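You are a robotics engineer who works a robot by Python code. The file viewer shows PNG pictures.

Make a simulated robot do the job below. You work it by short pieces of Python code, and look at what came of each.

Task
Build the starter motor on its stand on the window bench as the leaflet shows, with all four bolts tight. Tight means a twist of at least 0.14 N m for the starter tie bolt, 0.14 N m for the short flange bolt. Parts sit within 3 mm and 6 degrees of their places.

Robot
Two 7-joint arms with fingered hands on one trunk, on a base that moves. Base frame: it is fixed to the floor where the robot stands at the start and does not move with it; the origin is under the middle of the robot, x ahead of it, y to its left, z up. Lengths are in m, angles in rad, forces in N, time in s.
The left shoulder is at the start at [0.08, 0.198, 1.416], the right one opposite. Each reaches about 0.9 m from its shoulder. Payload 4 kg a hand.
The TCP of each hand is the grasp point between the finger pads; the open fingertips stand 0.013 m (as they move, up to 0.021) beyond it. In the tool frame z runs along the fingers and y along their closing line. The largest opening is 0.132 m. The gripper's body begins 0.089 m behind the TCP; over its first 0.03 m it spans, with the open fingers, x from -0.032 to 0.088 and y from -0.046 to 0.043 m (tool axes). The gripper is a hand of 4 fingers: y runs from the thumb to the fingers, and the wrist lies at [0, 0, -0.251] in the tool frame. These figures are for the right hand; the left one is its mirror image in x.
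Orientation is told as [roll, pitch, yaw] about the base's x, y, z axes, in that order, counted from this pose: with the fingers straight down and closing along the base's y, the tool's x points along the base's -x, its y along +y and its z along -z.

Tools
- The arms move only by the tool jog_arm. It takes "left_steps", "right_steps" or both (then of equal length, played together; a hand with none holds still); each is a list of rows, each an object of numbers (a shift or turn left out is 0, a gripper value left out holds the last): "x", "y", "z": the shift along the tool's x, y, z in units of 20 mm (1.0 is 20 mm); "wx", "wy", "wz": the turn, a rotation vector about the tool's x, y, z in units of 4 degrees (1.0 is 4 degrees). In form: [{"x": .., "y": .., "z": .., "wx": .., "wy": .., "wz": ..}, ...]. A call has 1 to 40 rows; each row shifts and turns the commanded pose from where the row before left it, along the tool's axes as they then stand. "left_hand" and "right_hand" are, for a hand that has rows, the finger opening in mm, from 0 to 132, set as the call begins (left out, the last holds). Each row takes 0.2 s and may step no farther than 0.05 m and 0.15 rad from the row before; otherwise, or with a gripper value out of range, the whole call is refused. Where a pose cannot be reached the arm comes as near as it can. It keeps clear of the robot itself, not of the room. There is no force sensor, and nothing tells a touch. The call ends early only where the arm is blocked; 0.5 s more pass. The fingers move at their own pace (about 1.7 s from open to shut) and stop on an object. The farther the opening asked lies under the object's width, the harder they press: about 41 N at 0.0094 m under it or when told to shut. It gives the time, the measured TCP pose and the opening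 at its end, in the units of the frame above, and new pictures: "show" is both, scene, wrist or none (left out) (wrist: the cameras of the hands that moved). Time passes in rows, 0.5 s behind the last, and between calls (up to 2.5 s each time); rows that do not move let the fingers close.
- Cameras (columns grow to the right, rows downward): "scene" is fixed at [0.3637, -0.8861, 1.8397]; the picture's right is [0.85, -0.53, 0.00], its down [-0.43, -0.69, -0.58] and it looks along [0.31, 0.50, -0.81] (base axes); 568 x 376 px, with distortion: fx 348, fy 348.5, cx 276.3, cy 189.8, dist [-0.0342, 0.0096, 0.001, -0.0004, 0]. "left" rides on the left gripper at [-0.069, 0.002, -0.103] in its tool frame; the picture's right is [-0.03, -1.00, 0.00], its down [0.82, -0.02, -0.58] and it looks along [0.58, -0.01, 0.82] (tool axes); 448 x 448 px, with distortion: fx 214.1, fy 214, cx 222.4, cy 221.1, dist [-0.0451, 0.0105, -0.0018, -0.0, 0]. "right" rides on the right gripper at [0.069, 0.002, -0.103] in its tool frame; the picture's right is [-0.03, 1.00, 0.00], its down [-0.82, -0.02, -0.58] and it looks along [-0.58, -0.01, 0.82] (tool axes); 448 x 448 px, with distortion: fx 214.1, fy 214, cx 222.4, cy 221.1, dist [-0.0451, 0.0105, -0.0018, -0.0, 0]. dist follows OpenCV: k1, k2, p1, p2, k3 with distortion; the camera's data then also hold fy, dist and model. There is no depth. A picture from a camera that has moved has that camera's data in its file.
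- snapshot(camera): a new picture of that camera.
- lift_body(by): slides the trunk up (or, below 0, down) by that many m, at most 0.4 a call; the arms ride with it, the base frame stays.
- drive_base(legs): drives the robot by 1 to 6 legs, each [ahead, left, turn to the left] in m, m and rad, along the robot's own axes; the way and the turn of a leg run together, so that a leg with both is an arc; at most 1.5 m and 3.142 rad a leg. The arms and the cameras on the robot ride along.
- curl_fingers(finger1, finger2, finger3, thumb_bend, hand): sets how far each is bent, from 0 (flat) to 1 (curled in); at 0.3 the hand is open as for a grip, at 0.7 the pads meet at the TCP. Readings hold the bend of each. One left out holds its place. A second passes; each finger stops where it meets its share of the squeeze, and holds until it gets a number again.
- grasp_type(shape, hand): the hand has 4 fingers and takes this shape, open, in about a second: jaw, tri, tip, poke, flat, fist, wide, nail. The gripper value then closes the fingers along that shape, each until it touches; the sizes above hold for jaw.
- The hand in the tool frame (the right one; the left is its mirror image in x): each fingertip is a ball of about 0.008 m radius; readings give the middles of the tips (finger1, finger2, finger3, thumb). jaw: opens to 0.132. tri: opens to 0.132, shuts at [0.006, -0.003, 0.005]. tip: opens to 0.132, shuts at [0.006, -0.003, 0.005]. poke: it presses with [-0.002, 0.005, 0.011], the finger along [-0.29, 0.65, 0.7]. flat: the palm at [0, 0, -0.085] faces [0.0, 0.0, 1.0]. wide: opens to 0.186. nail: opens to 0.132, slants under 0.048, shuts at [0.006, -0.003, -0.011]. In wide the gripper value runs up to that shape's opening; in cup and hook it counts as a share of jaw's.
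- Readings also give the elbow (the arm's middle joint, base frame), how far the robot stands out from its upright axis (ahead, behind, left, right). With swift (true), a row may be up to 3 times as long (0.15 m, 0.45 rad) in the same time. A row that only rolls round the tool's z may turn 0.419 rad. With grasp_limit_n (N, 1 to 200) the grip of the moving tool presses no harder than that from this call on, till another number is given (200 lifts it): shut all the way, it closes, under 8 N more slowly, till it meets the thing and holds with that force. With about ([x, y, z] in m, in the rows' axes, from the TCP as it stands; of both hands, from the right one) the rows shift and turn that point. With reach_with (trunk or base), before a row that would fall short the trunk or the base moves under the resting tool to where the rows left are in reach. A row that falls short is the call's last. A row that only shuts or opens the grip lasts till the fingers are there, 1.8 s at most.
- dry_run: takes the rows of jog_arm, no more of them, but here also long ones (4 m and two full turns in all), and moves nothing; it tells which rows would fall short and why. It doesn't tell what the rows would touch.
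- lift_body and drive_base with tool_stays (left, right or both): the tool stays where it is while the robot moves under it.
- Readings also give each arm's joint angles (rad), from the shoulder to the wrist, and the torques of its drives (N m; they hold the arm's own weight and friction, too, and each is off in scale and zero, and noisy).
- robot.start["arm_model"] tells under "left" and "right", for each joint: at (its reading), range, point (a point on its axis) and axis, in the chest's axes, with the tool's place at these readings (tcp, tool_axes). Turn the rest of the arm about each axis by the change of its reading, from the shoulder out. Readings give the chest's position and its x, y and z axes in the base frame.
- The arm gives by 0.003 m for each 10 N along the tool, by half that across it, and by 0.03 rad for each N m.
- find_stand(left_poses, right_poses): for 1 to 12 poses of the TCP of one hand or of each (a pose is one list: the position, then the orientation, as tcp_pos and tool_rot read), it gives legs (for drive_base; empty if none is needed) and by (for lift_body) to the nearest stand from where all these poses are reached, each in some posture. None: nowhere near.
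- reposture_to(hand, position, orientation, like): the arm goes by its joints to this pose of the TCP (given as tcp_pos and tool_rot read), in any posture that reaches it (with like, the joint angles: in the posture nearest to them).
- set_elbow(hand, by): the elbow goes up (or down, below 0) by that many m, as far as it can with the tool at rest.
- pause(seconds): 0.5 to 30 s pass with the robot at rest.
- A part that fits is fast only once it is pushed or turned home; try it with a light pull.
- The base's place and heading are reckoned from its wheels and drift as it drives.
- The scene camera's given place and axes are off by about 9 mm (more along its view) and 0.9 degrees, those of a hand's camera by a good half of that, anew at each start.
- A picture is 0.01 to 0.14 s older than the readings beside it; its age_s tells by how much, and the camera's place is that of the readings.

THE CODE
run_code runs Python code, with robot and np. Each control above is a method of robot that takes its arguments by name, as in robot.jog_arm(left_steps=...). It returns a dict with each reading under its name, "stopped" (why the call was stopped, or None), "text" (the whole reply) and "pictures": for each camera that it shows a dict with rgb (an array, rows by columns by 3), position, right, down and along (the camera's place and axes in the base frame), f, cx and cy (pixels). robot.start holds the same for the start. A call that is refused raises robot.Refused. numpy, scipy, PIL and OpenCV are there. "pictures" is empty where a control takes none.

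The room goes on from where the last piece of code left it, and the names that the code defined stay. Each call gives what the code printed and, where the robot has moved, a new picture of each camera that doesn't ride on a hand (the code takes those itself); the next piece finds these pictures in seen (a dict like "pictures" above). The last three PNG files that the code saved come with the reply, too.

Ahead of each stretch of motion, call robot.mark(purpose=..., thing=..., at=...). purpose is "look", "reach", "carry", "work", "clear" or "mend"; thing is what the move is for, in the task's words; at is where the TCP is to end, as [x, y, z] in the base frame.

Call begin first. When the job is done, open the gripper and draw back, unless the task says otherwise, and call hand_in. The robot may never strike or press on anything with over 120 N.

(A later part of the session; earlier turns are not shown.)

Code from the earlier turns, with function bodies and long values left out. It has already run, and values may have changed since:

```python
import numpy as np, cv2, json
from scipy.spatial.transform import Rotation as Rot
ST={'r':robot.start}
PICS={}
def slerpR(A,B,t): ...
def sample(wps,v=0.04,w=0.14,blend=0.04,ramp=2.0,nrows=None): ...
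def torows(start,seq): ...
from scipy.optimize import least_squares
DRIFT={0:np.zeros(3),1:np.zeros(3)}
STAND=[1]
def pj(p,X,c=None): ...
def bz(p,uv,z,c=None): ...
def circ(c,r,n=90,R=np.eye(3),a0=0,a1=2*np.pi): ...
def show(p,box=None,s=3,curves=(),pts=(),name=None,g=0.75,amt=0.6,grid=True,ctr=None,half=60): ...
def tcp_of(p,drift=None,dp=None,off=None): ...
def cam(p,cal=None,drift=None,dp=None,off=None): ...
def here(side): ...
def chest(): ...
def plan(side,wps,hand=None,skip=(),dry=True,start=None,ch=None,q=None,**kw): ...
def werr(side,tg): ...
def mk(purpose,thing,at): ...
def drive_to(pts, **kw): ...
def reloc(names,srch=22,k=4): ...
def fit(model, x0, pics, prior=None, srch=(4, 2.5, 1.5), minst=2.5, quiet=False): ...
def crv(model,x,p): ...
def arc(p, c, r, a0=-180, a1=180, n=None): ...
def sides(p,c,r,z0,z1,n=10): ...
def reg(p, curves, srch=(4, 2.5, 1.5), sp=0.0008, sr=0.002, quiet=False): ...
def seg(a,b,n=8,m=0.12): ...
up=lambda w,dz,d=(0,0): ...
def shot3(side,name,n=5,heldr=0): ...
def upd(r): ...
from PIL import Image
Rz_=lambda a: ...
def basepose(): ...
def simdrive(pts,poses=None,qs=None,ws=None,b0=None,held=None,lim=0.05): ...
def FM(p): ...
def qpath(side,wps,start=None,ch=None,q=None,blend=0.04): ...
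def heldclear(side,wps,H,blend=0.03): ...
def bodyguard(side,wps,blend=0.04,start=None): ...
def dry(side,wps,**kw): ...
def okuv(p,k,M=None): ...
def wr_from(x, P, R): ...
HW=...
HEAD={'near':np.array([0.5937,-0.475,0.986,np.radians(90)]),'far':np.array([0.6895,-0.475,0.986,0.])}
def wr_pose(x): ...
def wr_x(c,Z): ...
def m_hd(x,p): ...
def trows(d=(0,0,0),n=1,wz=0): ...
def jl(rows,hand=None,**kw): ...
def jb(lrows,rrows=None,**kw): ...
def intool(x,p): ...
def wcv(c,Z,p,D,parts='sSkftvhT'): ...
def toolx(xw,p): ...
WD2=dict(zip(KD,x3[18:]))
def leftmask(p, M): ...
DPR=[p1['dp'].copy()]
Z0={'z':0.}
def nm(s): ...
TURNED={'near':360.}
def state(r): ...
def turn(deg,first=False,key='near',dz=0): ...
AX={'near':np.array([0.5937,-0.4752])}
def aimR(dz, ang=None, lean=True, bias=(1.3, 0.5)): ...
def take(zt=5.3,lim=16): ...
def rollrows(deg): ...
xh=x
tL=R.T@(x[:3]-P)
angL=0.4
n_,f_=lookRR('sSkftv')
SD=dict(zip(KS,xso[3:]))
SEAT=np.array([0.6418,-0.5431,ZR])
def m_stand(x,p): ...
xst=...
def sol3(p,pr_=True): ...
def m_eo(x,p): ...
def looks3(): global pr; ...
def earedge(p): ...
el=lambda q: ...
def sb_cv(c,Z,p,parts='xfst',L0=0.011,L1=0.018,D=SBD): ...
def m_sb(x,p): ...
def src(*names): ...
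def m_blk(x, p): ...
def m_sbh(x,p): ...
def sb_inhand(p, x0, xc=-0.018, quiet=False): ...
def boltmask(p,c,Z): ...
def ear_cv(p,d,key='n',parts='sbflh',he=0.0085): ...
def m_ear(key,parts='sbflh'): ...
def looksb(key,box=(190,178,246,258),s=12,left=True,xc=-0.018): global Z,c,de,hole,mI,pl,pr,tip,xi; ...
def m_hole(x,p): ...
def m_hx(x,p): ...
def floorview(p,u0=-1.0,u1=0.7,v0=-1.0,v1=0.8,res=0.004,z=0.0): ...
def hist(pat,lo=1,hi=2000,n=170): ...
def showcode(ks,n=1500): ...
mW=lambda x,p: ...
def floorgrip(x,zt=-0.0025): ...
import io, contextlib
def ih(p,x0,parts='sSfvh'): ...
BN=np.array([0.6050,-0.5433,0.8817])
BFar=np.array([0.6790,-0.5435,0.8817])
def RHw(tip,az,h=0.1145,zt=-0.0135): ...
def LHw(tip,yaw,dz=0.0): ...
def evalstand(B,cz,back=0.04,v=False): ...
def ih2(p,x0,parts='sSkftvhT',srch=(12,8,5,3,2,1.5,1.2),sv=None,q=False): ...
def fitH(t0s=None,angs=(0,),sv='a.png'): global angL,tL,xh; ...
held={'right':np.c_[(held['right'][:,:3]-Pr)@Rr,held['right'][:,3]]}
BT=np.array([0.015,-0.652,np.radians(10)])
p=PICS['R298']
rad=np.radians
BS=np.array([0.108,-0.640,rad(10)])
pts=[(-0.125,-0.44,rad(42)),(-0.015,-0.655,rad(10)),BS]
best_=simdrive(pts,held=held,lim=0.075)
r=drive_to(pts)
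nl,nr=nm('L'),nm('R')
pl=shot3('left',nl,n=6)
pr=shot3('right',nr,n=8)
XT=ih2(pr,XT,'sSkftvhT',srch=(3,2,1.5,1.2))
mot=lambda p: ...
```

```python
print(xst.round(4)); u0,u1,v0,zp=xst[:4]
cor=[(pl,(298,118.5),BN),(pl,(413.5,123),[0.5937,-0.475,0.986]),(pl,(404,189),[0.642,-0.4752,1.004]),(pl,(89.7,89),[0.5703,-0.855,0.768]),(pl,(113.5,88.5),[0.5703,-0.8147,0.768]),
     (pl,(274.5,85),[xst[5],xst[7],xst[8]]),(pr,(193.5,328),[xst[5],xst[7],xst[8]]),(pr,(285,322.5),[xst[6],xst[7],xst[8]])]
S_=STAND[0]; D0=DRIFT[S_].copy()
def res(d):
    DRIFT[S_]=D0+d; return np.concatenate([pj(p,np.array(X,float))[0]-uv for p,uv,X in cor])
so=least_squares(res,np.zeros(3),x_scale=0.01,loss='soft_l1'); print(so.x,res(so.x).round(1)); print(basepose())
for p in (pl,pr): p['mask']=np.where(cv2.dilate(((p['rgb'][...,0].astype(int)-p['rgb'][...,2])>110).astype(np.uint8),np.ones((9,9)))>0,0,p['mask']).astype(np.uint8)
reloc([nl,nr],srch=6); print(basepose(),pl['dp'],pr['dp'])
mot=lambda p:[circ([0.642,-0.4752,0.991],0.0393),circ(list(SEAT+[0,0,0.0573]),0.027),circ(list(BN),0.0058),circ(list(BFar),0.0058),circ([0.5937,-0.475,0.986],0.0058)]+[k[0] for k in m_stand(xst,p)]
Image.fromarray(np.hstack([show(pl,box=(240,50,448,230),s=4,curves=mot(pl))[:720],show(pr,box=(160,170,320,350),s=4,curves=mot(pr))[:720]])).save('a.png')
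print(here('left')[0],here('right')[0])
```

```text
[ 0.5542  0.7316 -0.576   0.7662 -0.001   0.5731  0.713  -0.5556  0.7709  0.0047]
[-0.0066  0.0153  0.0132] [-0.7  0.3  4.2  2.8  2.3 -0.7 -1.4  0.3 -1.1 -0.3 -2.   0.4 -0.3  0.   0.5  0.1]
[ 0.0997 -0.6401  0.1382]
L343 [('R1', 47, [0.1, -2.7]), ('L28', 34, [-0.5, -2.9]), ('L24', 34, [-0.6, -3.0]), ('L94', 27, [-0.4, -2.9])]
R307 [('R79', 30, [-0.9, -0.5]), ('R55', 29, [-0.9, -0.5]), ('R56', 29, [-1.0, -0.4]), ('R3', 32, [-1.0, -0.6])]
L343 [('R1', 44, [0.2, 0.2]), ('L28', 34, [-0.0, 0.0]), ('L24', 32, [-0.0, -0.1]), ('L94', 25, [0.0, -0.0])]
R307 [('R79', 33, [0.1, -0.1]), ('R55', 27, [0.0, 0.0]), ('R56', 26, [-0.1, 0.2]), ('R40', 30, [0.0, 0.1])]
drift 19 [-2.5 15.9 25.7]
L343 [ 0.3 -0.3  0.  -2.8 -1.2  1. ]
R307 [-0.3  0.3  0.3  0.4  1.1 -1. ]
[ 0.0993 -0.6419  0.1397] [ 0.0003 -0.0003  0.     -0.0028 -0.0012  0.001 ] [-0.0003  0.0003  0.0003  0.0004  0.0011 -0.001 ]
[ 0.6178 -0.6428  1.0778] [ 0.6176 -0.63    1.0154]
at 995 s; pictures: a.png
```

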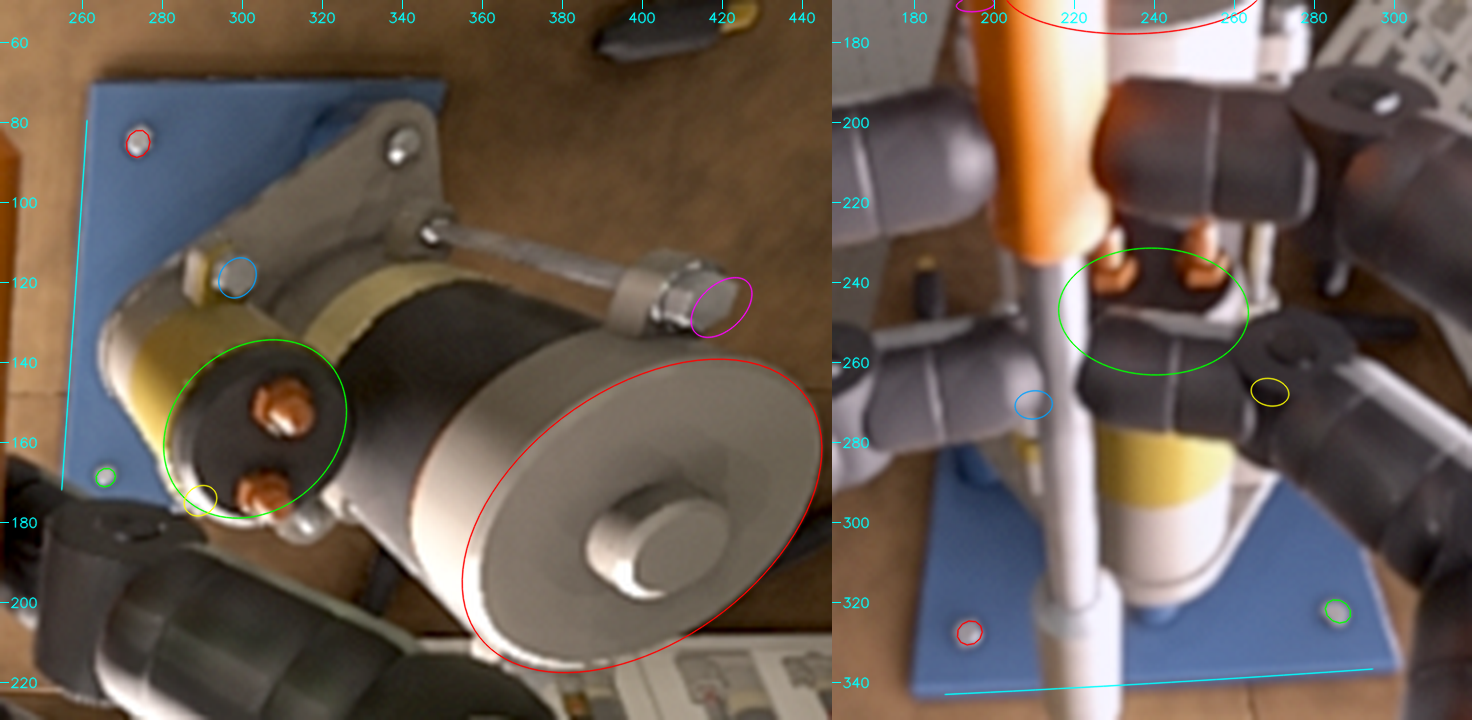

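```python
s=fitH([tL],(0,-2),sv=None)
P,R=tcp_of(pr); xW=wr_x(*wr_from(XT,P,R)); DPR[0]=pr['dp'].copy(); f=R[:,2]*[1,1,0]; f/=np.linalg.norm(f); y_=np.array([f[1],-f[0],0])
tipT=xW[:3]-f*0.0013-y_*0.0005+[0,0,0.0022]; print('tip',tipT.round(4),'handle',xh[:3].round(4),'len',np.linalg.norm(xh[:3]-tipT).round(4),'lean true',np.degrees((xh[:2]-tipT[:2])/0.19).round(2),'est',np.degrees(xW[3:5]).round(2),'angle',np.degrees([xW[5],xh[3]]).round(1))
xW[5]=xh[3]
H=np.r_[BN+[-0.017,-0.003,0],rad(1)]
wr=aimR(0.004,1.0); PL,RL=here('left'); P,R=here('right')
wl=(np.r_[H[:2],xh[2]+(wr[0][2]-P[2])+0.005]-(tcp_of(pl)[0]-PL),Rz_(rad(1.0)-xh[3]-rad(angL))@RL)
print(wr[0],np.degrees(Rot.from_matrix(wr[1]@R.T).as_rotvec()),wl[0],PL,np.degrees(np.arctan2(wl[1][1,0],wl[1][0,0])))
plan('right',[wr],hand=8); plan('left',[wl],hand=30); print(heldclear('right',[wr],HW,0.04))
qr=qpath('right',[wr,up(wr,-0.012,(0.091,0))]); ql=qpath('left',[wl,up(wl,-0.012,(0.091,0))]); print(qr[-1].round(2),ql[-1].round(2),dry('right',[wr,up(wr,-0.012,(0.091,0))]),dry('left',[wl,up(wl,-0.012,(0.091,0))]))
```

```text
L343 handle [  0.9  -2.5 -10.9] turn -1.1 world [ 0.6188 -0.6403  1.0887] -1.9 score 841
tip [ 0.6174 -0.6441  0.9008] handle [ 0.6188 -0.6403  1.0887] len 0.1879 lean true [0.44 1.16] est [ 0.05 -0.97] angle [177.8  -1.9]
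[ 0.5874 -0.533   1.0026] [ 0.3833 -0.0864  2.8486] [ 0.588  -0.5463  1.0809] [ 0.6178 -0.6428  1.0778] 0.9993586823961186
right 5 rows; every row is in reach | close: {('hand', 'solenoid'): (0.021, 10), ('hand', 'motor'): (0.029, 10)} of 11 | ik 0.0001 [ 0.02 -0.11  0.65  0.72  2.16 -1.78  0.25]
left 5 rows; every row is in reach | close: {} of 11 | ik 0.0002 [-0.38 -0.15  1.54  0.54  2.15  2.52  0.84]
held clear {'solenoid': (0.016, 17), 'boss': (0.028, 18), 'se1': (0.012, 19), 'motor': (0.039, 20)}
{'solenoid': (0.016, 17), 'boss': (0.028, 18), 'se1': (0.012, 19), 'motor': (0.039, 20)}
[ 0.04  0.54  0.19  0.31  2.19 -1.82  0.04] [-0.34  0.35  1.08  0.4   2.28  2.34  0.93] every row is in reach every row is in reach
at 995 s; pictures: scene
```

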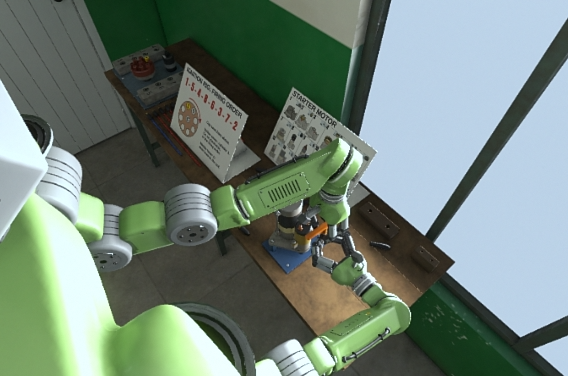

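```python
def both(wl,wr,n,mid=None,pre=0,post=0,**kw):
    hl,hr=here('left'),here('right')
    def seq(h,w):
        if mid is None: return sample([h,w],nrows=n)
        m=((h[0]+w[0])/2+np.array(mid),slerpR(h[1],w[1],0.5)); return sample([h,m,w],nrows=n,blend=0.03)
    bodyguard('left',[wl]); bodyguard('right',[wr])
    r=jb([Z0]*pre+torows(hl,seq(hl,wl))+[Z0]*post,[Z0]*pre+torows(hr,seq(hr,wr))+[Z0]*post,**kw)
    t=r['text'].split('\n')[0]; print(t,r['stopped'],'errL',werr('left',wl)[0],'errR',werr('right',wr)[0],'chest',chest()[0][2].round(4)); return r
mk('carry','socket wrench',RHw(BN,90)[0])
r=both(wl,wr,7,mid=(-0.007,0,0),pre=2,left_hand=30)
pr=shot3('right',nm('R'),n=12); pr['dp']=DPR[0].copy(); pl=shot3('left',nm('L'),n=6); XT=ih2(pr,XT,'sSkftvhT',srch=(3,2,1.5,1.2))
s=fitH([(0,y,0.005) for y in (-0.004,0,0.004)],(0,),sv='c.png')
P,R=tcp_of(pr); cw,Zw=wr_from(XT,P,R)
def sitecv(p): return [circ(list(SEAT+[0,0,0.0573]),0.0267),circ(list(SEAT),0.027),circ(list(BN),0.0058),circ(list(BFar),0.0058),circ(list(BN*[1,1,0]+[0,0,0.8712]),0.0075)]+[k[0] for k in m_stand(xst,p)]
Image.fromarray(np.hstack([show(pr,box=(190,270,330,410),s=7,g=0.8),show(pr,box=(190,270,330,410),s=7,g=0.8,curves=sitecv(pr)+wcv(cw,Zw,pr,WD2,'sSk'))])).save('a.png'); show(pr,s=2,name='b.png');
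```

```text
t: 997.9 None errL [-3.4  0.5  2.4] errR [-3.7 -0.5  0.6] chest 1.4168
R308 997.9 far/near (y,z) [[1.0, -14.4], [1.0, -15.0]] tip x -116.8 turn [-0.2  0.9  0. ] score 2011
L344 handle [ 0.6 -1.7  6. ] turn 0.4 world [ 0.5852 -0.5441  1.0772] 0.7 score 1137
c.png L344 box (150, 50, 300, 330) s 3
b.png R308 box (0, 0, 448, 448) s 2
at 998 s; pictures: scene, c.png, a.png, b.png
```

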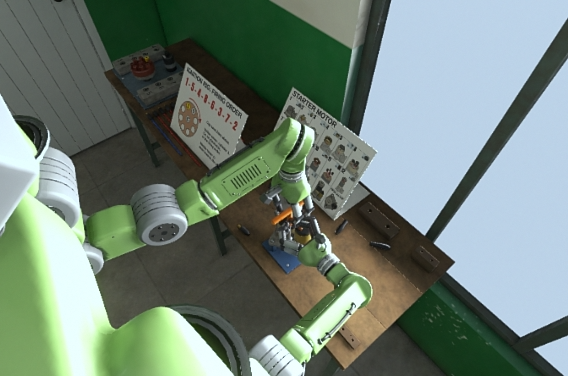

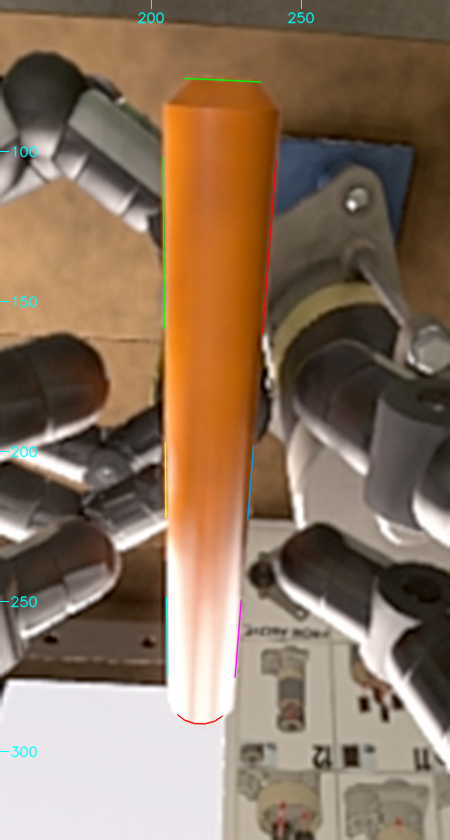

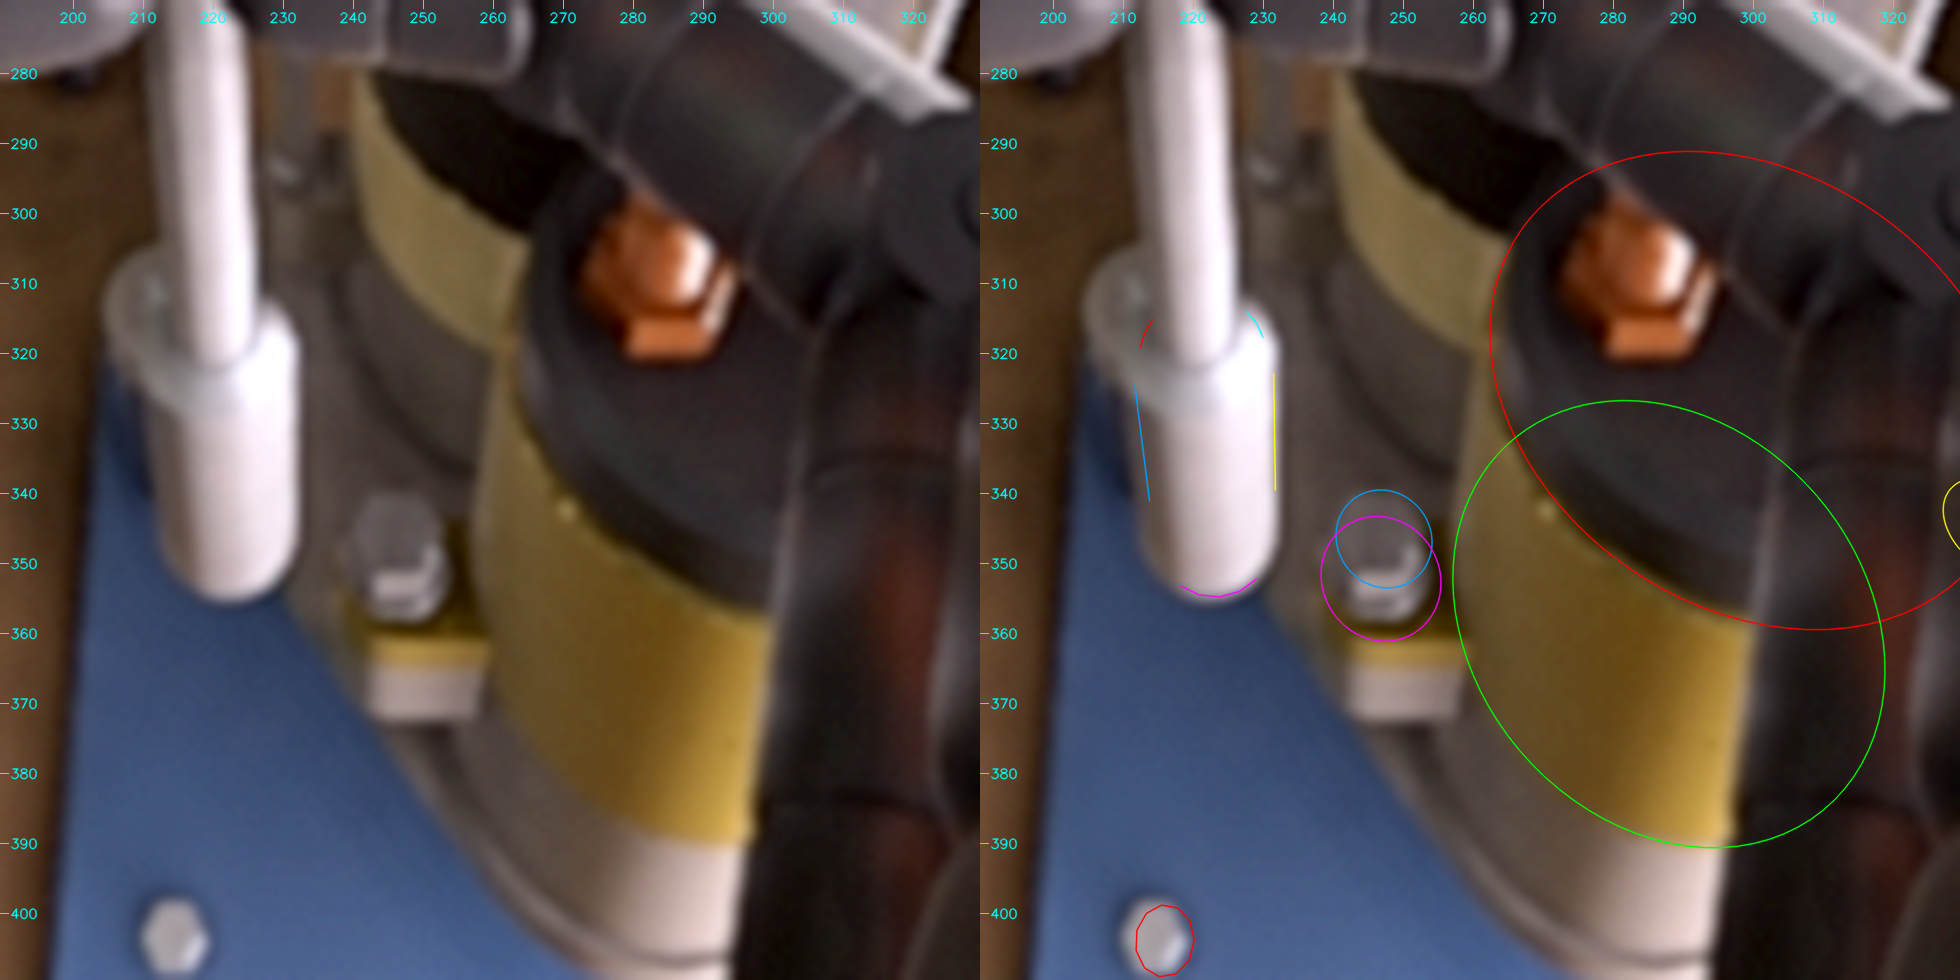

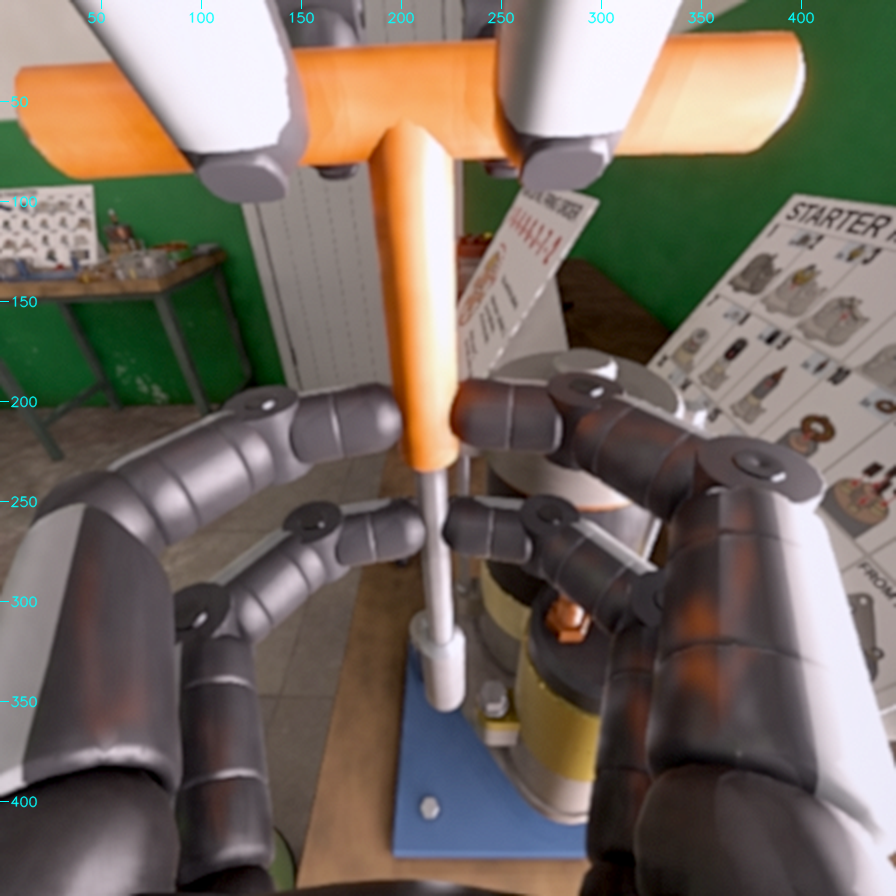

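```python
def wmask(p,c,Z):
    M=leftmask(p,FM(p).copy())
    for a,b,r_ in ((0,0.043,0.0085),(0.043,0.125,0.005),(0.125,0.19,0.009)):
        for t in np.linspace(a,b,14):
            X=c+Z[:,2]*t; uv=pj(p,X)[0]; d=np.linalg.norm(X-cam(p)[0]); cv2.circle(M,(int(round(uv[0])),int(round(uv[1]))),int(np.ceil(r_/d*214*1.25)),255,-1)
    return M
def site2(p,M):
    z=np.array([0,0,1.]); C=[arc(p,SEAT+z*SD['hg'],SD['r']-0.0004,-75,75,20),arc(p,SEAT,SD['r'],-55,55,14)]+sides(p,SEAT,SD['r'],0.878,0.915,8)
    for s in (-1,1): C+=[seg([SEAT[0]+s*0.029,-0.5434-0.0075,0.8712],[SEAT[0]+s*0.037,-0.5434-0.0075,0.8712],4),seg([SEAT[0]+s*0.029,-0.5434-0.0075,SEAT[2]],[SEAT[0]+s*0.037,-0.5434-0.0075,SEAT[2]],4)]
    return [okuv(p,k,M) for k in C+[k[0] for k in m_stand(xst,p)]]
def regsite(p,c,Z,q=True):
    M=wmask(p,c,Z); reg(p,site2(p,M),srch=(3,2,1.5),sp=np.array([0.003,0.003,0.0007]),sr=0.0007,quiet=q); return M
M=regsite(pr,cw,Zw,False); DPR[0]=pr['dp'].copy()
for a in (0,15,-15):
    xx=fit(lambda x,p:sb_cv(x[:3],Rz_(x[3]),p,'xf'),np.r_[BN,rad(30+a)],[pr],prior=[0.002,0.002,1e-5,0.3],srch=(2,1.5,1.2),minst=1.5); print((np.degrees(xx[3])+30)%60)
P,R=tcp_of(pr); cw,Zw=wr_from(XT,P,R); print(cw)
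Image.fromarray(np.hstack([show(pr,box=(228,330,268,378),s=20,g=0.8,amt=1.2),show(pr,box=(228,330,268,378),s=20,g=0.8,curves=sb_cv(xx[:3],Rz_(xx[3]),pr,'xf') and [k[0] for k in sb_cv(xx[:3],Rz_(xx[3]),pr,'xf')+site2(pr,M)])])).save('a.png')
```

```text
reg R308 [ 0.5  0.3 -0.2  0.  -0.1  0. ] rms px 0.28 57
fit [ 605.3 -543.2  881.7  490.6] +- [  0.2    0.17   0.01 133.31] rms px 0.29 n 29
58.108547096253446
fit [ 605.3 -543.2  881.7  661.5] +- [  0.2    0.17   0.01 134.24] rms px 0.31 n 29
7.89984678197483
fit [ 605.3 -543.2  881.7  319. ] +- [  0.2    0.17   0.01 129.32] rms px 0.3 n 29
48.2798083925516
[ 0.5856 -0.5454  0.8861]
at 998 s; pictures: a.png
```

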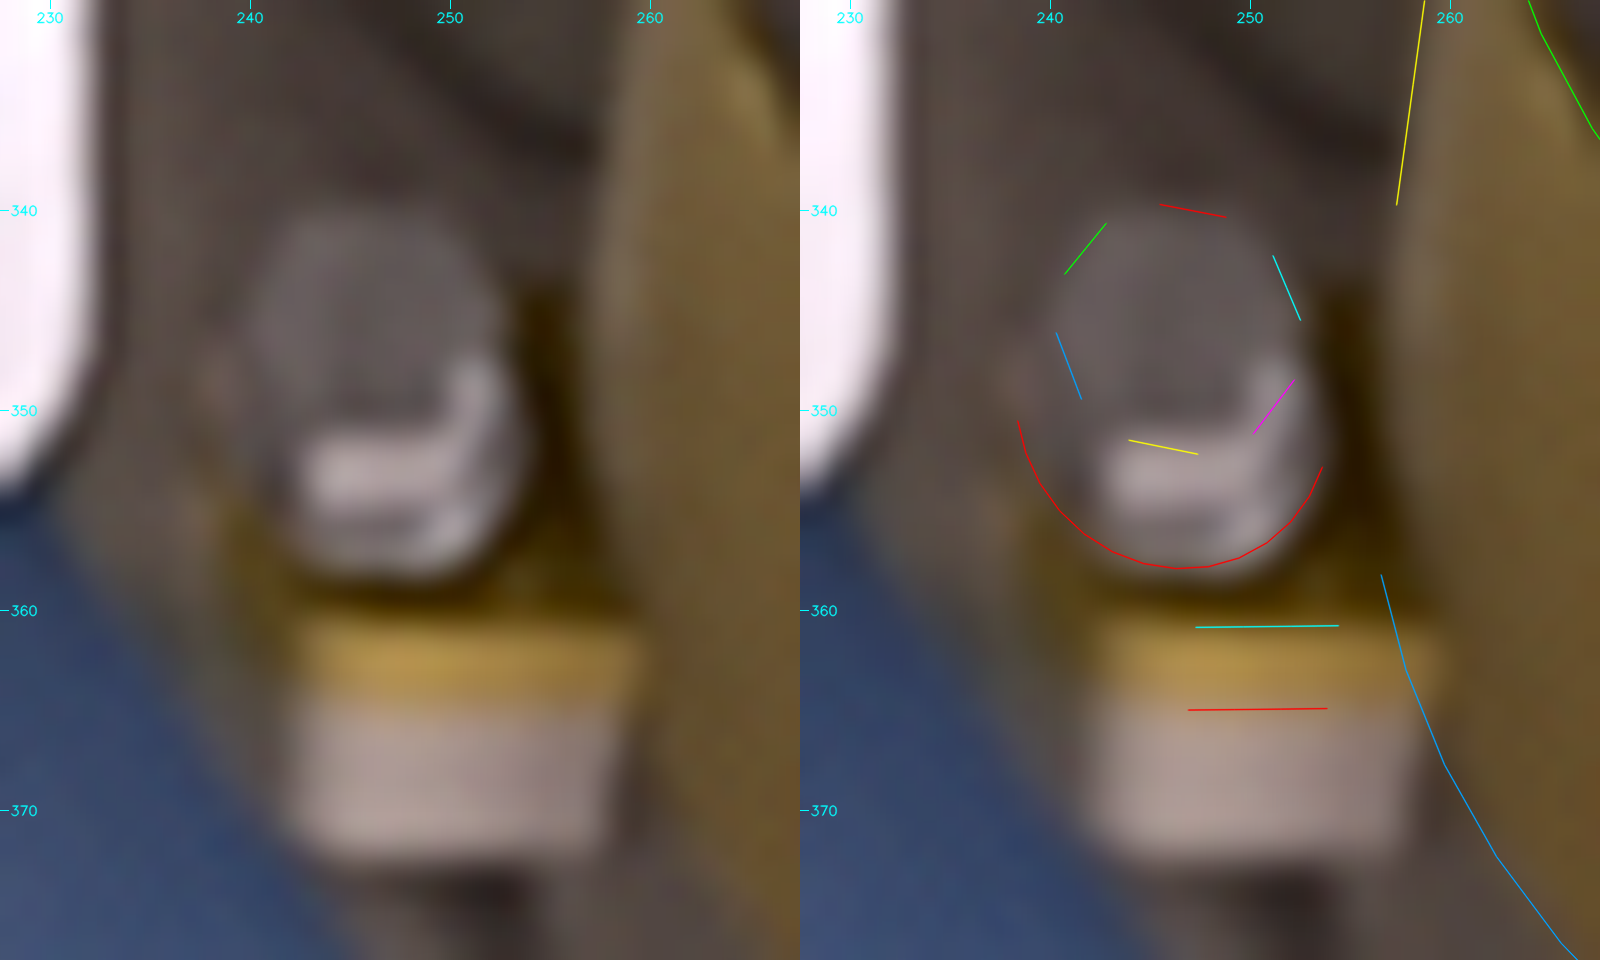

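```python
H=np.array([0.6053,-0.5432,0.8817,0.0]); HEAD['sn']=H.copy()
def bmove(dl,dr,ns,wzl=0,**kw):
    RL,RR_=here('left')[1],here('right')[1]; L=[];R_=[]
    for a,b,n in zip(dl,dr,ns): L+=trows(RL.T@np.array(a,float),n); R_+=trows(RR_.T@np.array(b,float),n)
    if wzl:
        for k in L: k['wz']+=wzl/4/len(L)
    r=jb(L,R_,**kw); t=r['text'].split('\n')[0]
    if 'short' in t or r['stopped']: print(t,r['stopped'])
    return r
def lookS(parts='sSkftv',sv='a.png',hold=True,box=(185,290,285,390),n=12):
    global pr,XT,xW,n_,f_
    pr=shot3('right',nm('R'),n=n); pr['dp']=DPR[0].copy(); P,R=tcp_of(pr); c,Z=wr_from(XT,P,R); M=regsite(pr,c,Z); DPR[0]=pr['dp'].copy()
    P,R=tcp_of(pr); ML=leftmask(pr,FM(pr).copy()); m=lambda x,p:[okuv(p,k,ML) for k in wcv(*wr_pose(x),p,WD2,parts)]
    x0=wr_x(*wr_from(XT,P,R)) if hold else xW.copy()
    xW=fit(m,x0,[pr],prior=(0.002,0.002,0.002,0.02,0.02,0.05) if 'h' in parts else (0.001,0.001,0.001,0.008,0.008,0.05),srch=(4,3,2,1.5,1.2),quiet=True); XT=toolx(xW,pr)
    print(pr['name'],end=' '); n_,f_=intool(xW,pr)
    if sv: Image.fromarray(np.hstack([show(pr,box=box,s=9,g=0.8),show(pr,box=box,s=9,g=0.8,curves=crv(m,xW,pr)+[k[0] for k in site2(pr,M)]+[circ(list(H[:3]),0.0058)])])).save(sv)
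r=bmove([(20.6,4.8,-0.5),(0,0,-3.5)],[(20.2,3.5,-0.5),(0,0,-2.5)],[3,1])
lookS('sSkftvhT'); pl=shot3('left',nm('L'),n=6); s=fitH([(0,y,0.005) for y in (-0.003,0,0.003)],(0,),sv=None)
```

```text
R309 tip-head [0.6 1.8 2.5] lean [-0.1 -1.5] angle -179.4 near [  0.9 -14.9] far [  0.9 -14.3] tcp at 116.8
L345 handle [-0.8 -1.6  3.5] turn 0.5 world [ 0.6053 -0.5406  1.0749] 0.6 score 1113
at 999 s; pictures: scene, a.png
```

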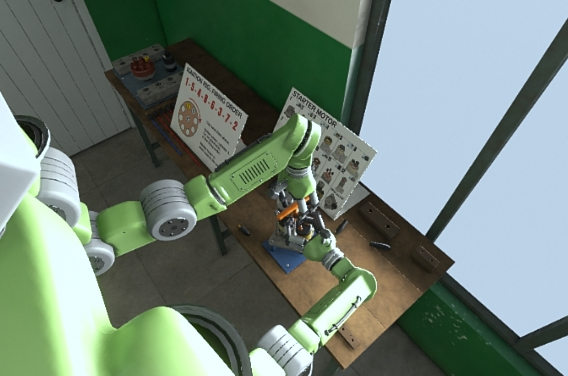

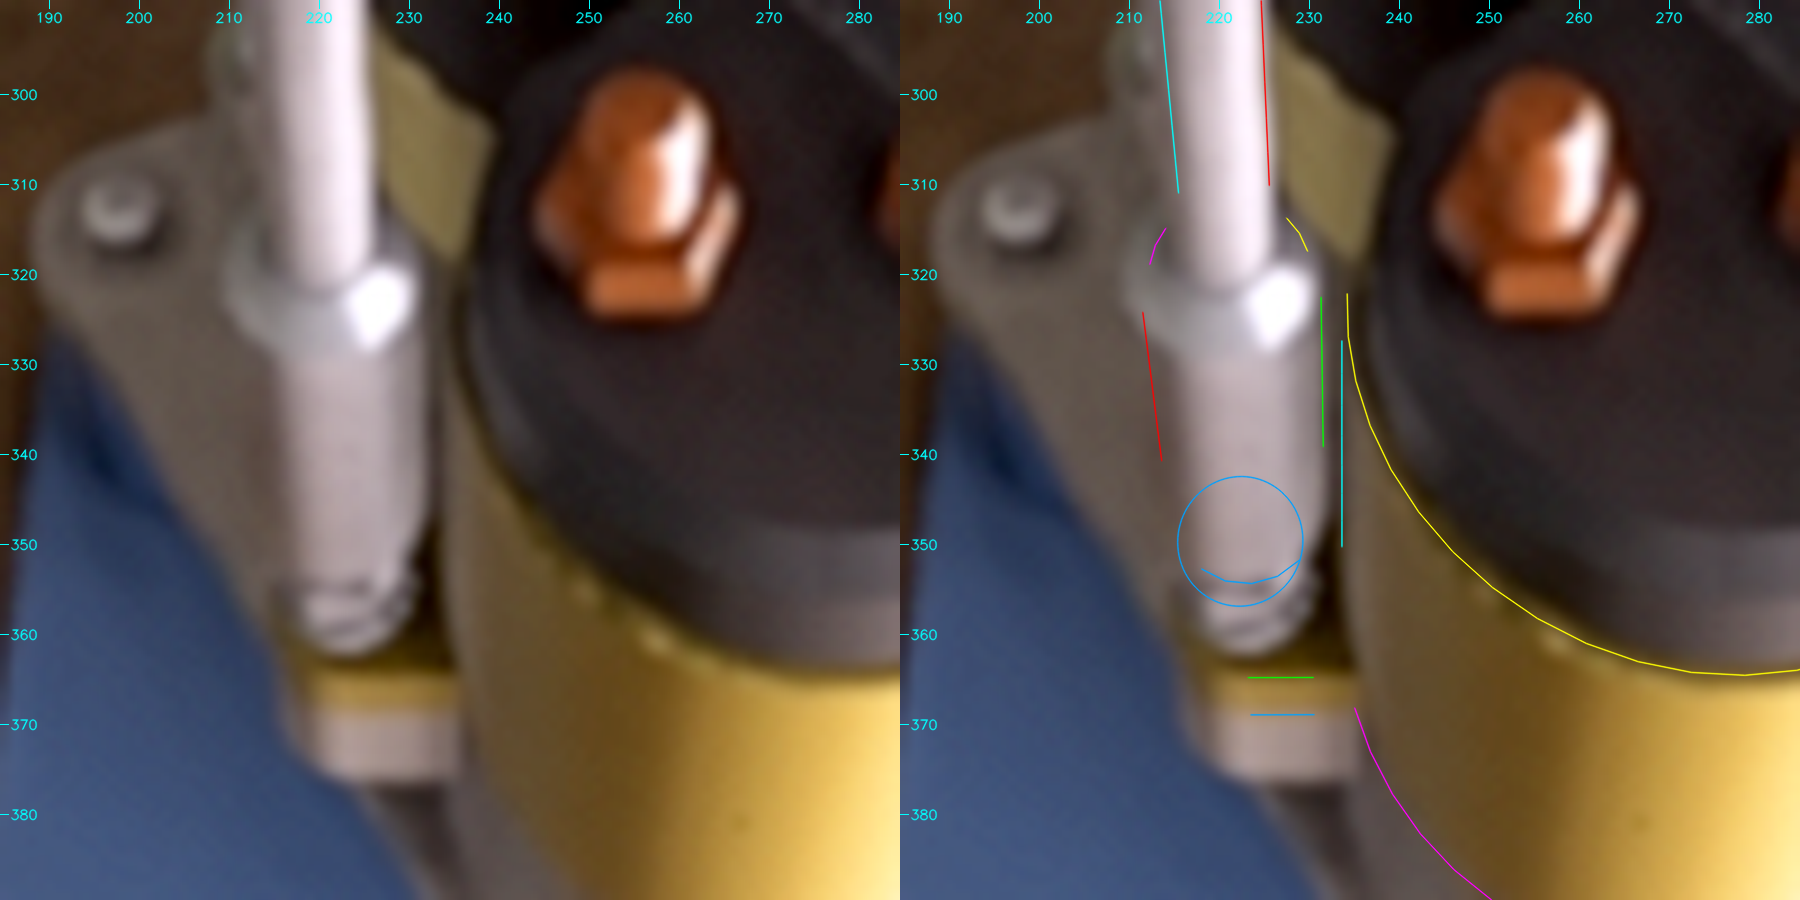

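```python
tq0=np.array(ST['r']['right_joint torques'])
r=bmove([(0,0.6,-2.5),(0,0,-4.5)],[(-0.1,-0.6,-4),(0,0,-4.5)],[2,3]); print((np.array(r['right_joint torques'])-tq0).round(2),r['right_fingertips'])
lookS('sSkftvhT'); pl=shot3('left',nm('L'),n=6); s=fitH([(0,y,0.005) for y in (-0.003,0,0.003)],(0,),sv=None)
```

```text
[ 0.03  0.64 -0.4  -0.49  0.1  -0.17 -0.01] [[0.0176, 0.0134, -0.0126], [-0.0186, 0.009, -0.0121], [-0.0183, -0.0103, -0.0118], [0.0168, -0.0125, -0.0117]]
R310 tip-head [ 0.3  0.2 -7. ] lean [-0.1 -1.1] angle -179.7 near [  0.9 -14.9] far [  0.9 -14.5] tcp at 116.8
L346 handle [ 0.1 -0.4  6.6] turn 0.5 world [ 0.605  -0.5409  1.0646] 0.5 score 1116
at 1000 s; pictures: scene, a.png
```

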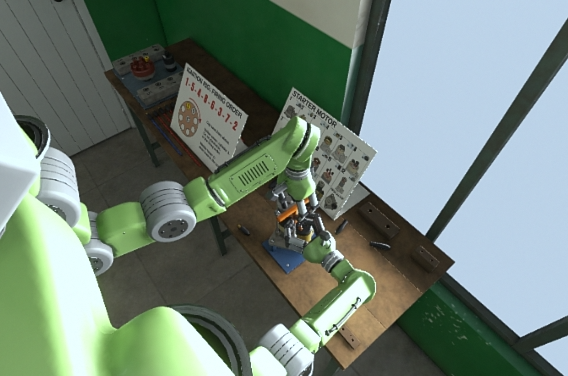

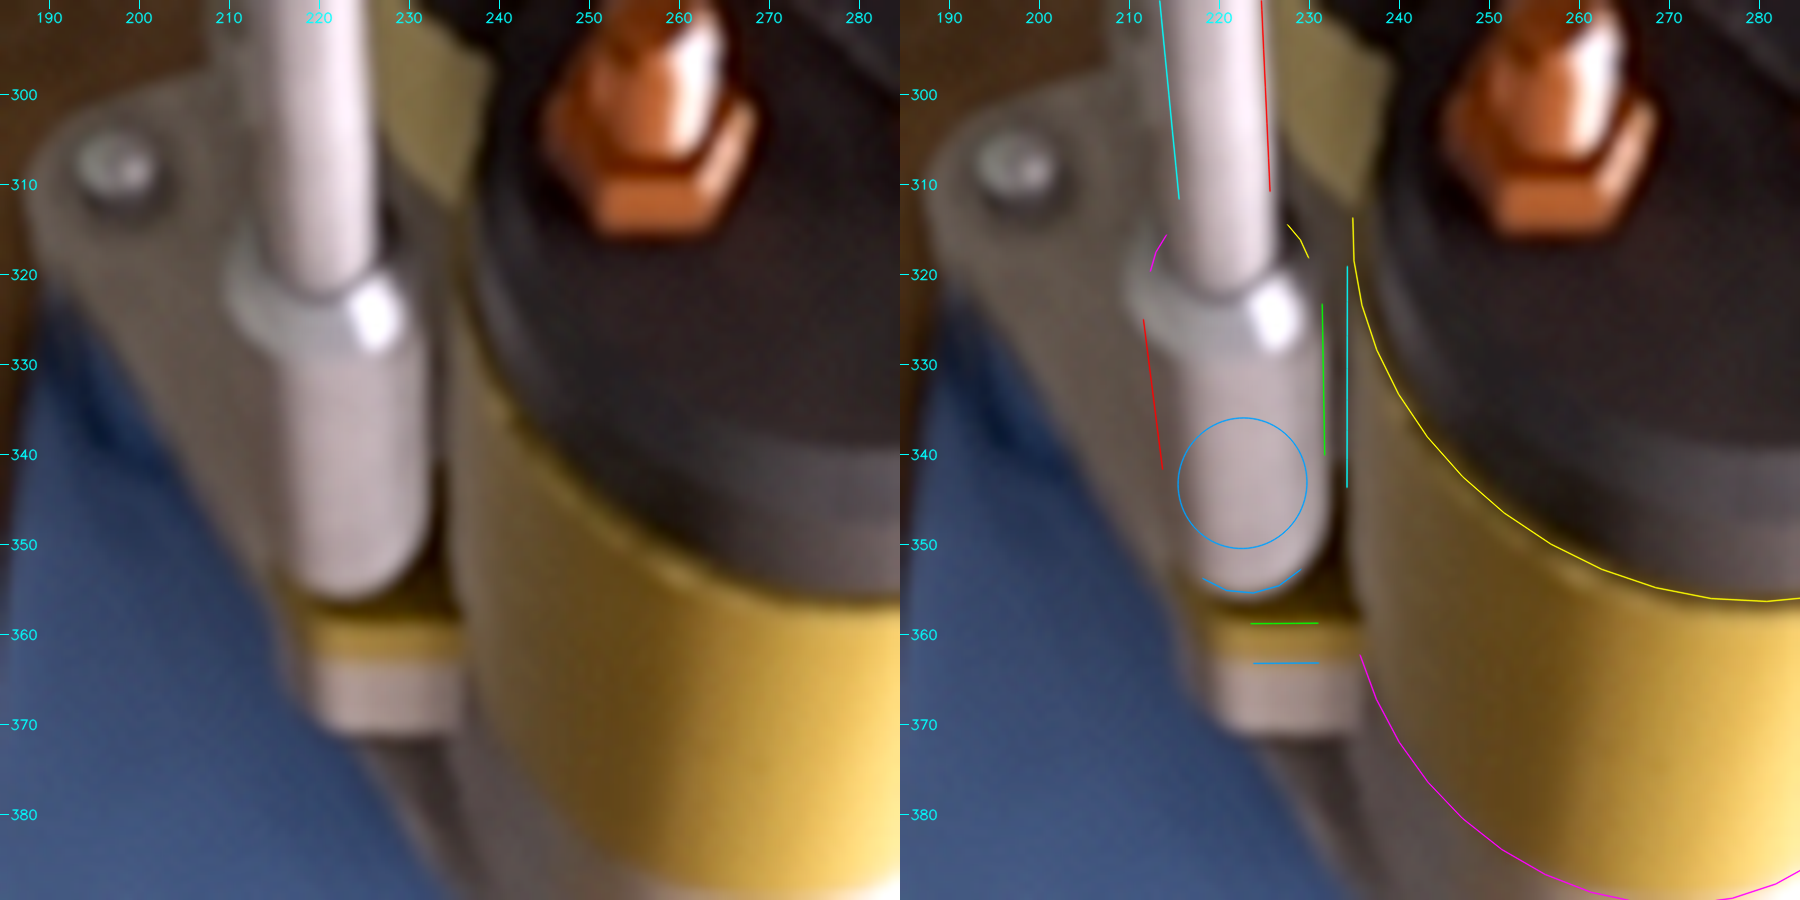

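```python
KEY='sn'; TURNED[KEY]=0; AX[KEY]=np.array([0.605,-0.5413])-(tcp_of(pl)[0]-here('left')[0])[:2]; LOG=[]
def lookH(a0=0,z0=0.005,sv=None):
    global pl
    pl=shot3('left',nm('L'),n=6)
    with contextlib.redirect_stdout(io.StringIO()): s=fitH([(0,0,z0)],(a0,),sv=None)
    if s<950:
        with contextlib.redirect_stdout(io.StringIO()): s=fitH([(x,y,z0+dz) for x in (-0.002,0.002) for y in (-0.003,0,0.003) for dz in (0,)],(a0-4,a0,a0+4),sv=None)
    print(pl['name'],'handle',(tL*1000).round(1),'turn',angL.round(1),'world',xh[:3].round(4),np.degrees(xh[3]).round(1),'score',round(s))
    if sv: show(pl,s=2,curves=crv(m_hd,xh,pl),name=sv)
    return s
def lookG(sv=None,full=False):
    xW[5]=xh[3]; lookS('sSkftvhT' if full else 'sSkftv',sv=sv,hold=False,n=8)
mk('work','near short flange bolt',here('left')[0])
r=take(); state(r)
tau,tw=turn(90,True,KEY,0.8); s=lookH(sv='b.png'); lookG('a.png'); print(ST['r']['right_fingertips'])
```

```text
tau7 0.07 j7 0.838 finger twist -0.1 tips y [ 14.7  15.2 -15.4 -14.8] z [4.9 4.7 5.7 5.5]
turned 90    tau7 0.12 j7 -0.653 finger twist 1.8 tips y [ 12.7  13.6 -13.7 -15. ] z [3.1 5.3 5.1 3.9]
L347 handle [ 0.6 -0.5  7.5] turn 0.8 world [ 0.606  -0.5418  1.0635] -89.9 score 1280
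b.png L347 box (0, 0, 448, 448) s 2
R311 tip-head [ 0.4  0.  -8.7] lean [ 0.3 -1.1] angle -89.9 near [  2.4 -15.1] far [  2.1 -14.7] tcp at 118.8
[[0.0179, 0.0233, -0.0116], [-0.018, 0.0235, -0.0112], [-0.0173, -0.0225, -0.0107], [0.0184, -0.0236, -0.0111]]
at 1004 s; pictures: scene, b.png, a.png
```

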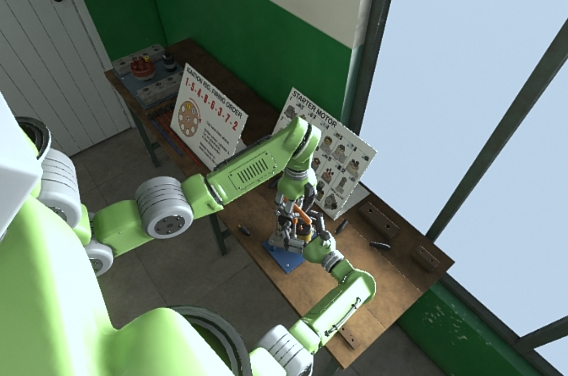

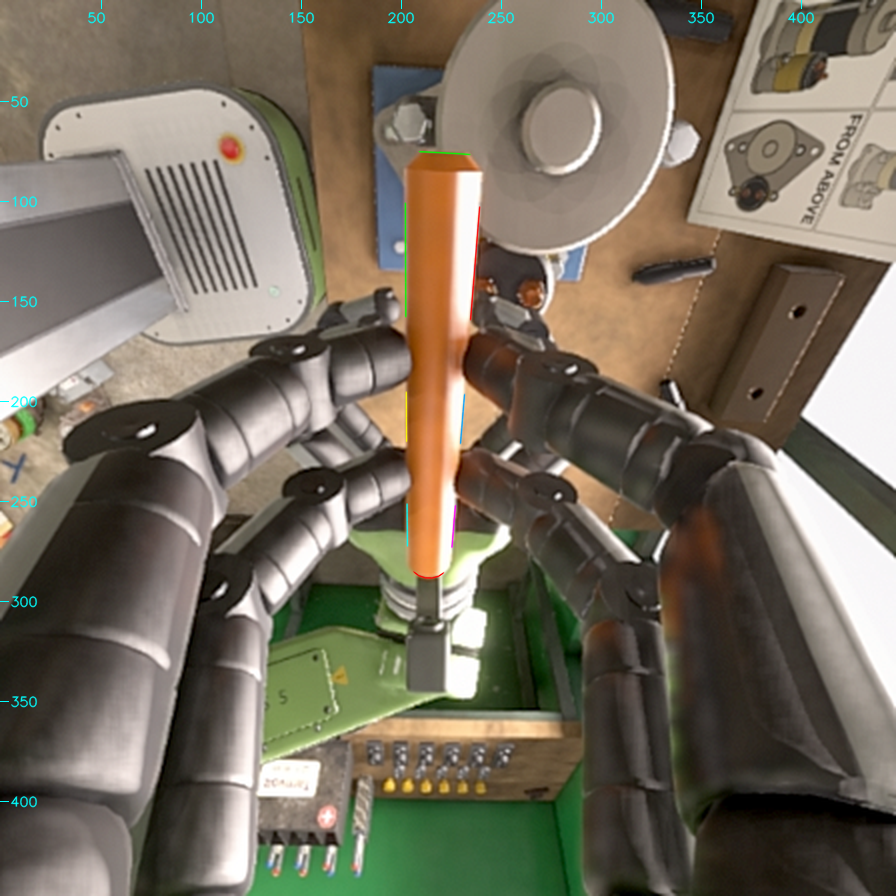

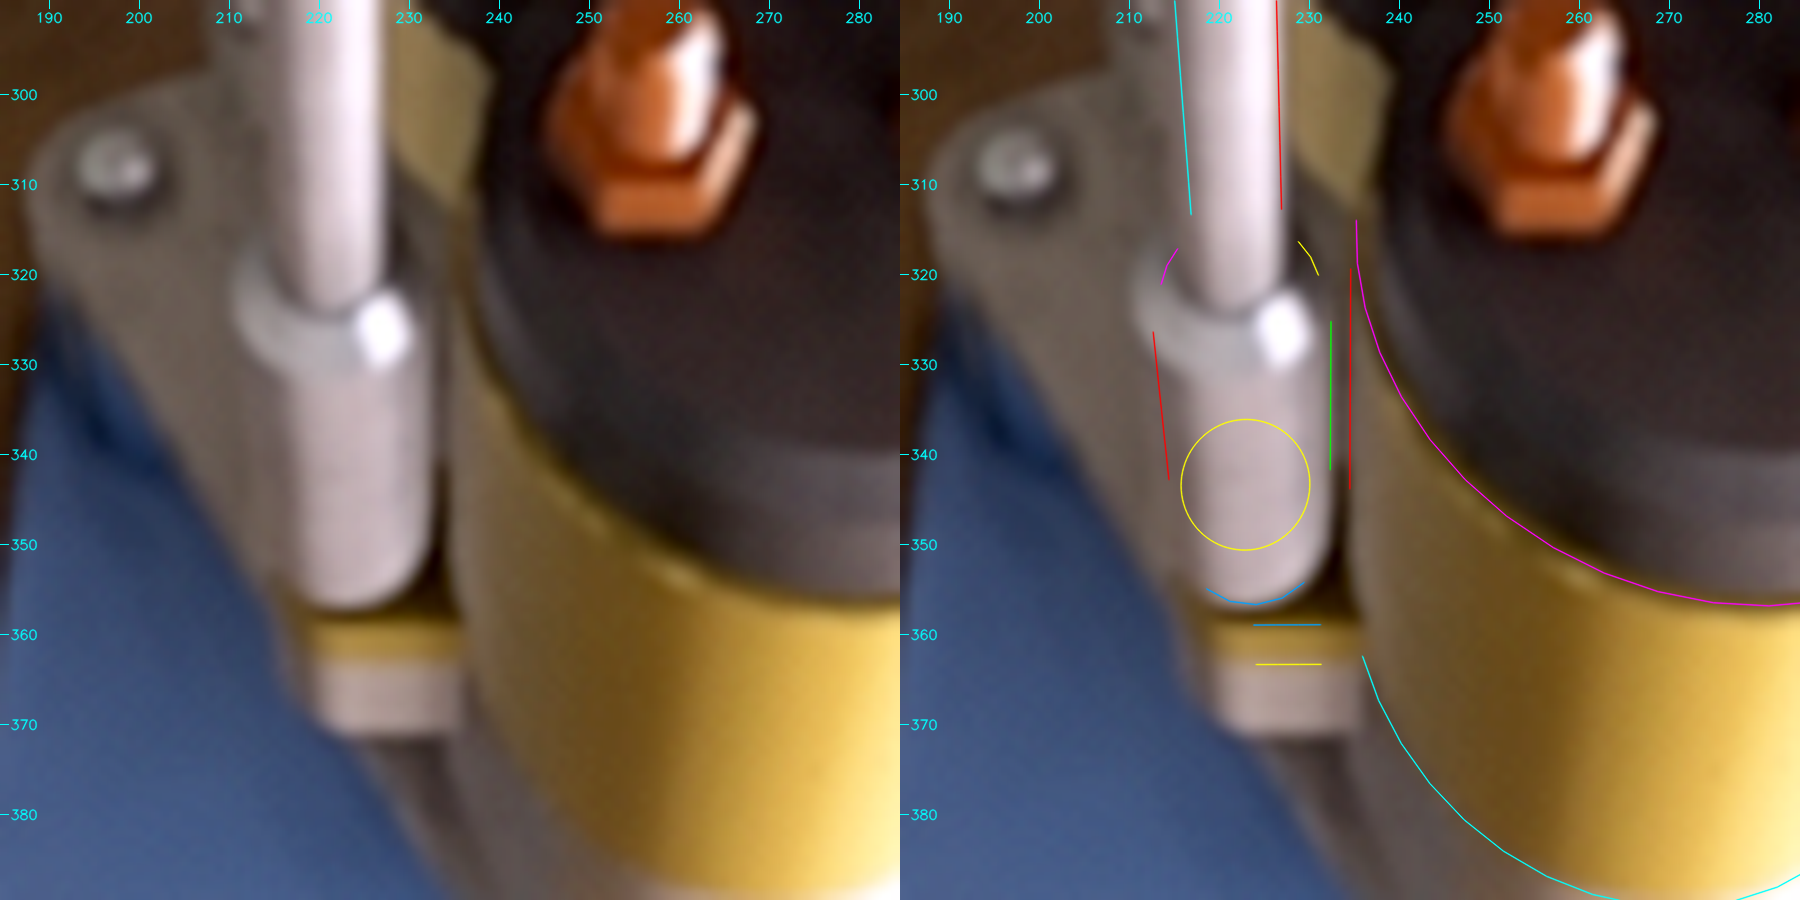

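```python
tau,tw=turn(90,False,KEY); s=lookH(z0=0.007); lookG('a.png',full=True)
print(n_,f_)
assert abs(n_[1])<0.0035 and abs(n_[2]+0.0145)<0.002
def regrip2(back=180,zt=5.0,lift=24):
    dz=(tL[2]*1000-zt); dz=float(np.clip(dz,-2,2.5))
    r=upd(robot.jog_arm(right_steps=[Z0],right_hand=0,grasp_limit_n=10)); tp=np.array(r['right_fingertips']); print('   right tips',(tp[:,1]*1000).round(1),(tp[:,2]*1000).round(1))
    assert tp[0,1]-tp[3,1]>0.021 and tp[1,1]-tp[2,1]>0.016,'right missed'
    P,R=here('left'); e=np.r_[AX[KEY]-P[:2],0]*1000; e=e*0.7 if np.linalg.norm(e)>1.3 else e*0; d=R.T@e
    r=jl(trows((d[0],d[1],-lift),2)+rollrows(-back)+trows((0,0,lift+dz),2),hand=28); return lookH()
s=regrip2(); lookS('sSkftvhT',sv=None); print(ST['r']['t'])
```

```text
turned 180    tau7 0.09 j7 -2.236 finger twist 2.2 tips y [ 12.1  13.6 -13.7 -15. ] z [4.  5.3 5.1 3.9]
L348 handle [-0.7 -0.6  6.9] turn 0.9 world [ 0.6063 -0.5423  1.0643] -180.1 score 1202
R312 tip-head [ 0.4  0.2 -9.2] lean [ 0.7 -1.2] angle -180.0 near [  2.5 -15.8] far [  2.  -15.2] tcp at 119.7
[ 0.018   0.0025 -0.0158] [-0.018   0.002  -0.0152]
   right tips [ 14.7   9.8  -9.4 -11.7] [-11.3 -10.3 -11.  -12.3]
L349 handle [1.3 3.1 7. ] turn 1.5 world [ 0.6059 -0.5432  1.0626] -0.6 score 1137
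R313 tip-head [ 0.6 -0.1 -9. ] lean [ 0.4 -1.7] angle 179.4 near [  2.2 -16.9] far [  1.9 -16.1] tcp at 119.2
1010.5
at 1011 s; pictures: scene, a.png
```

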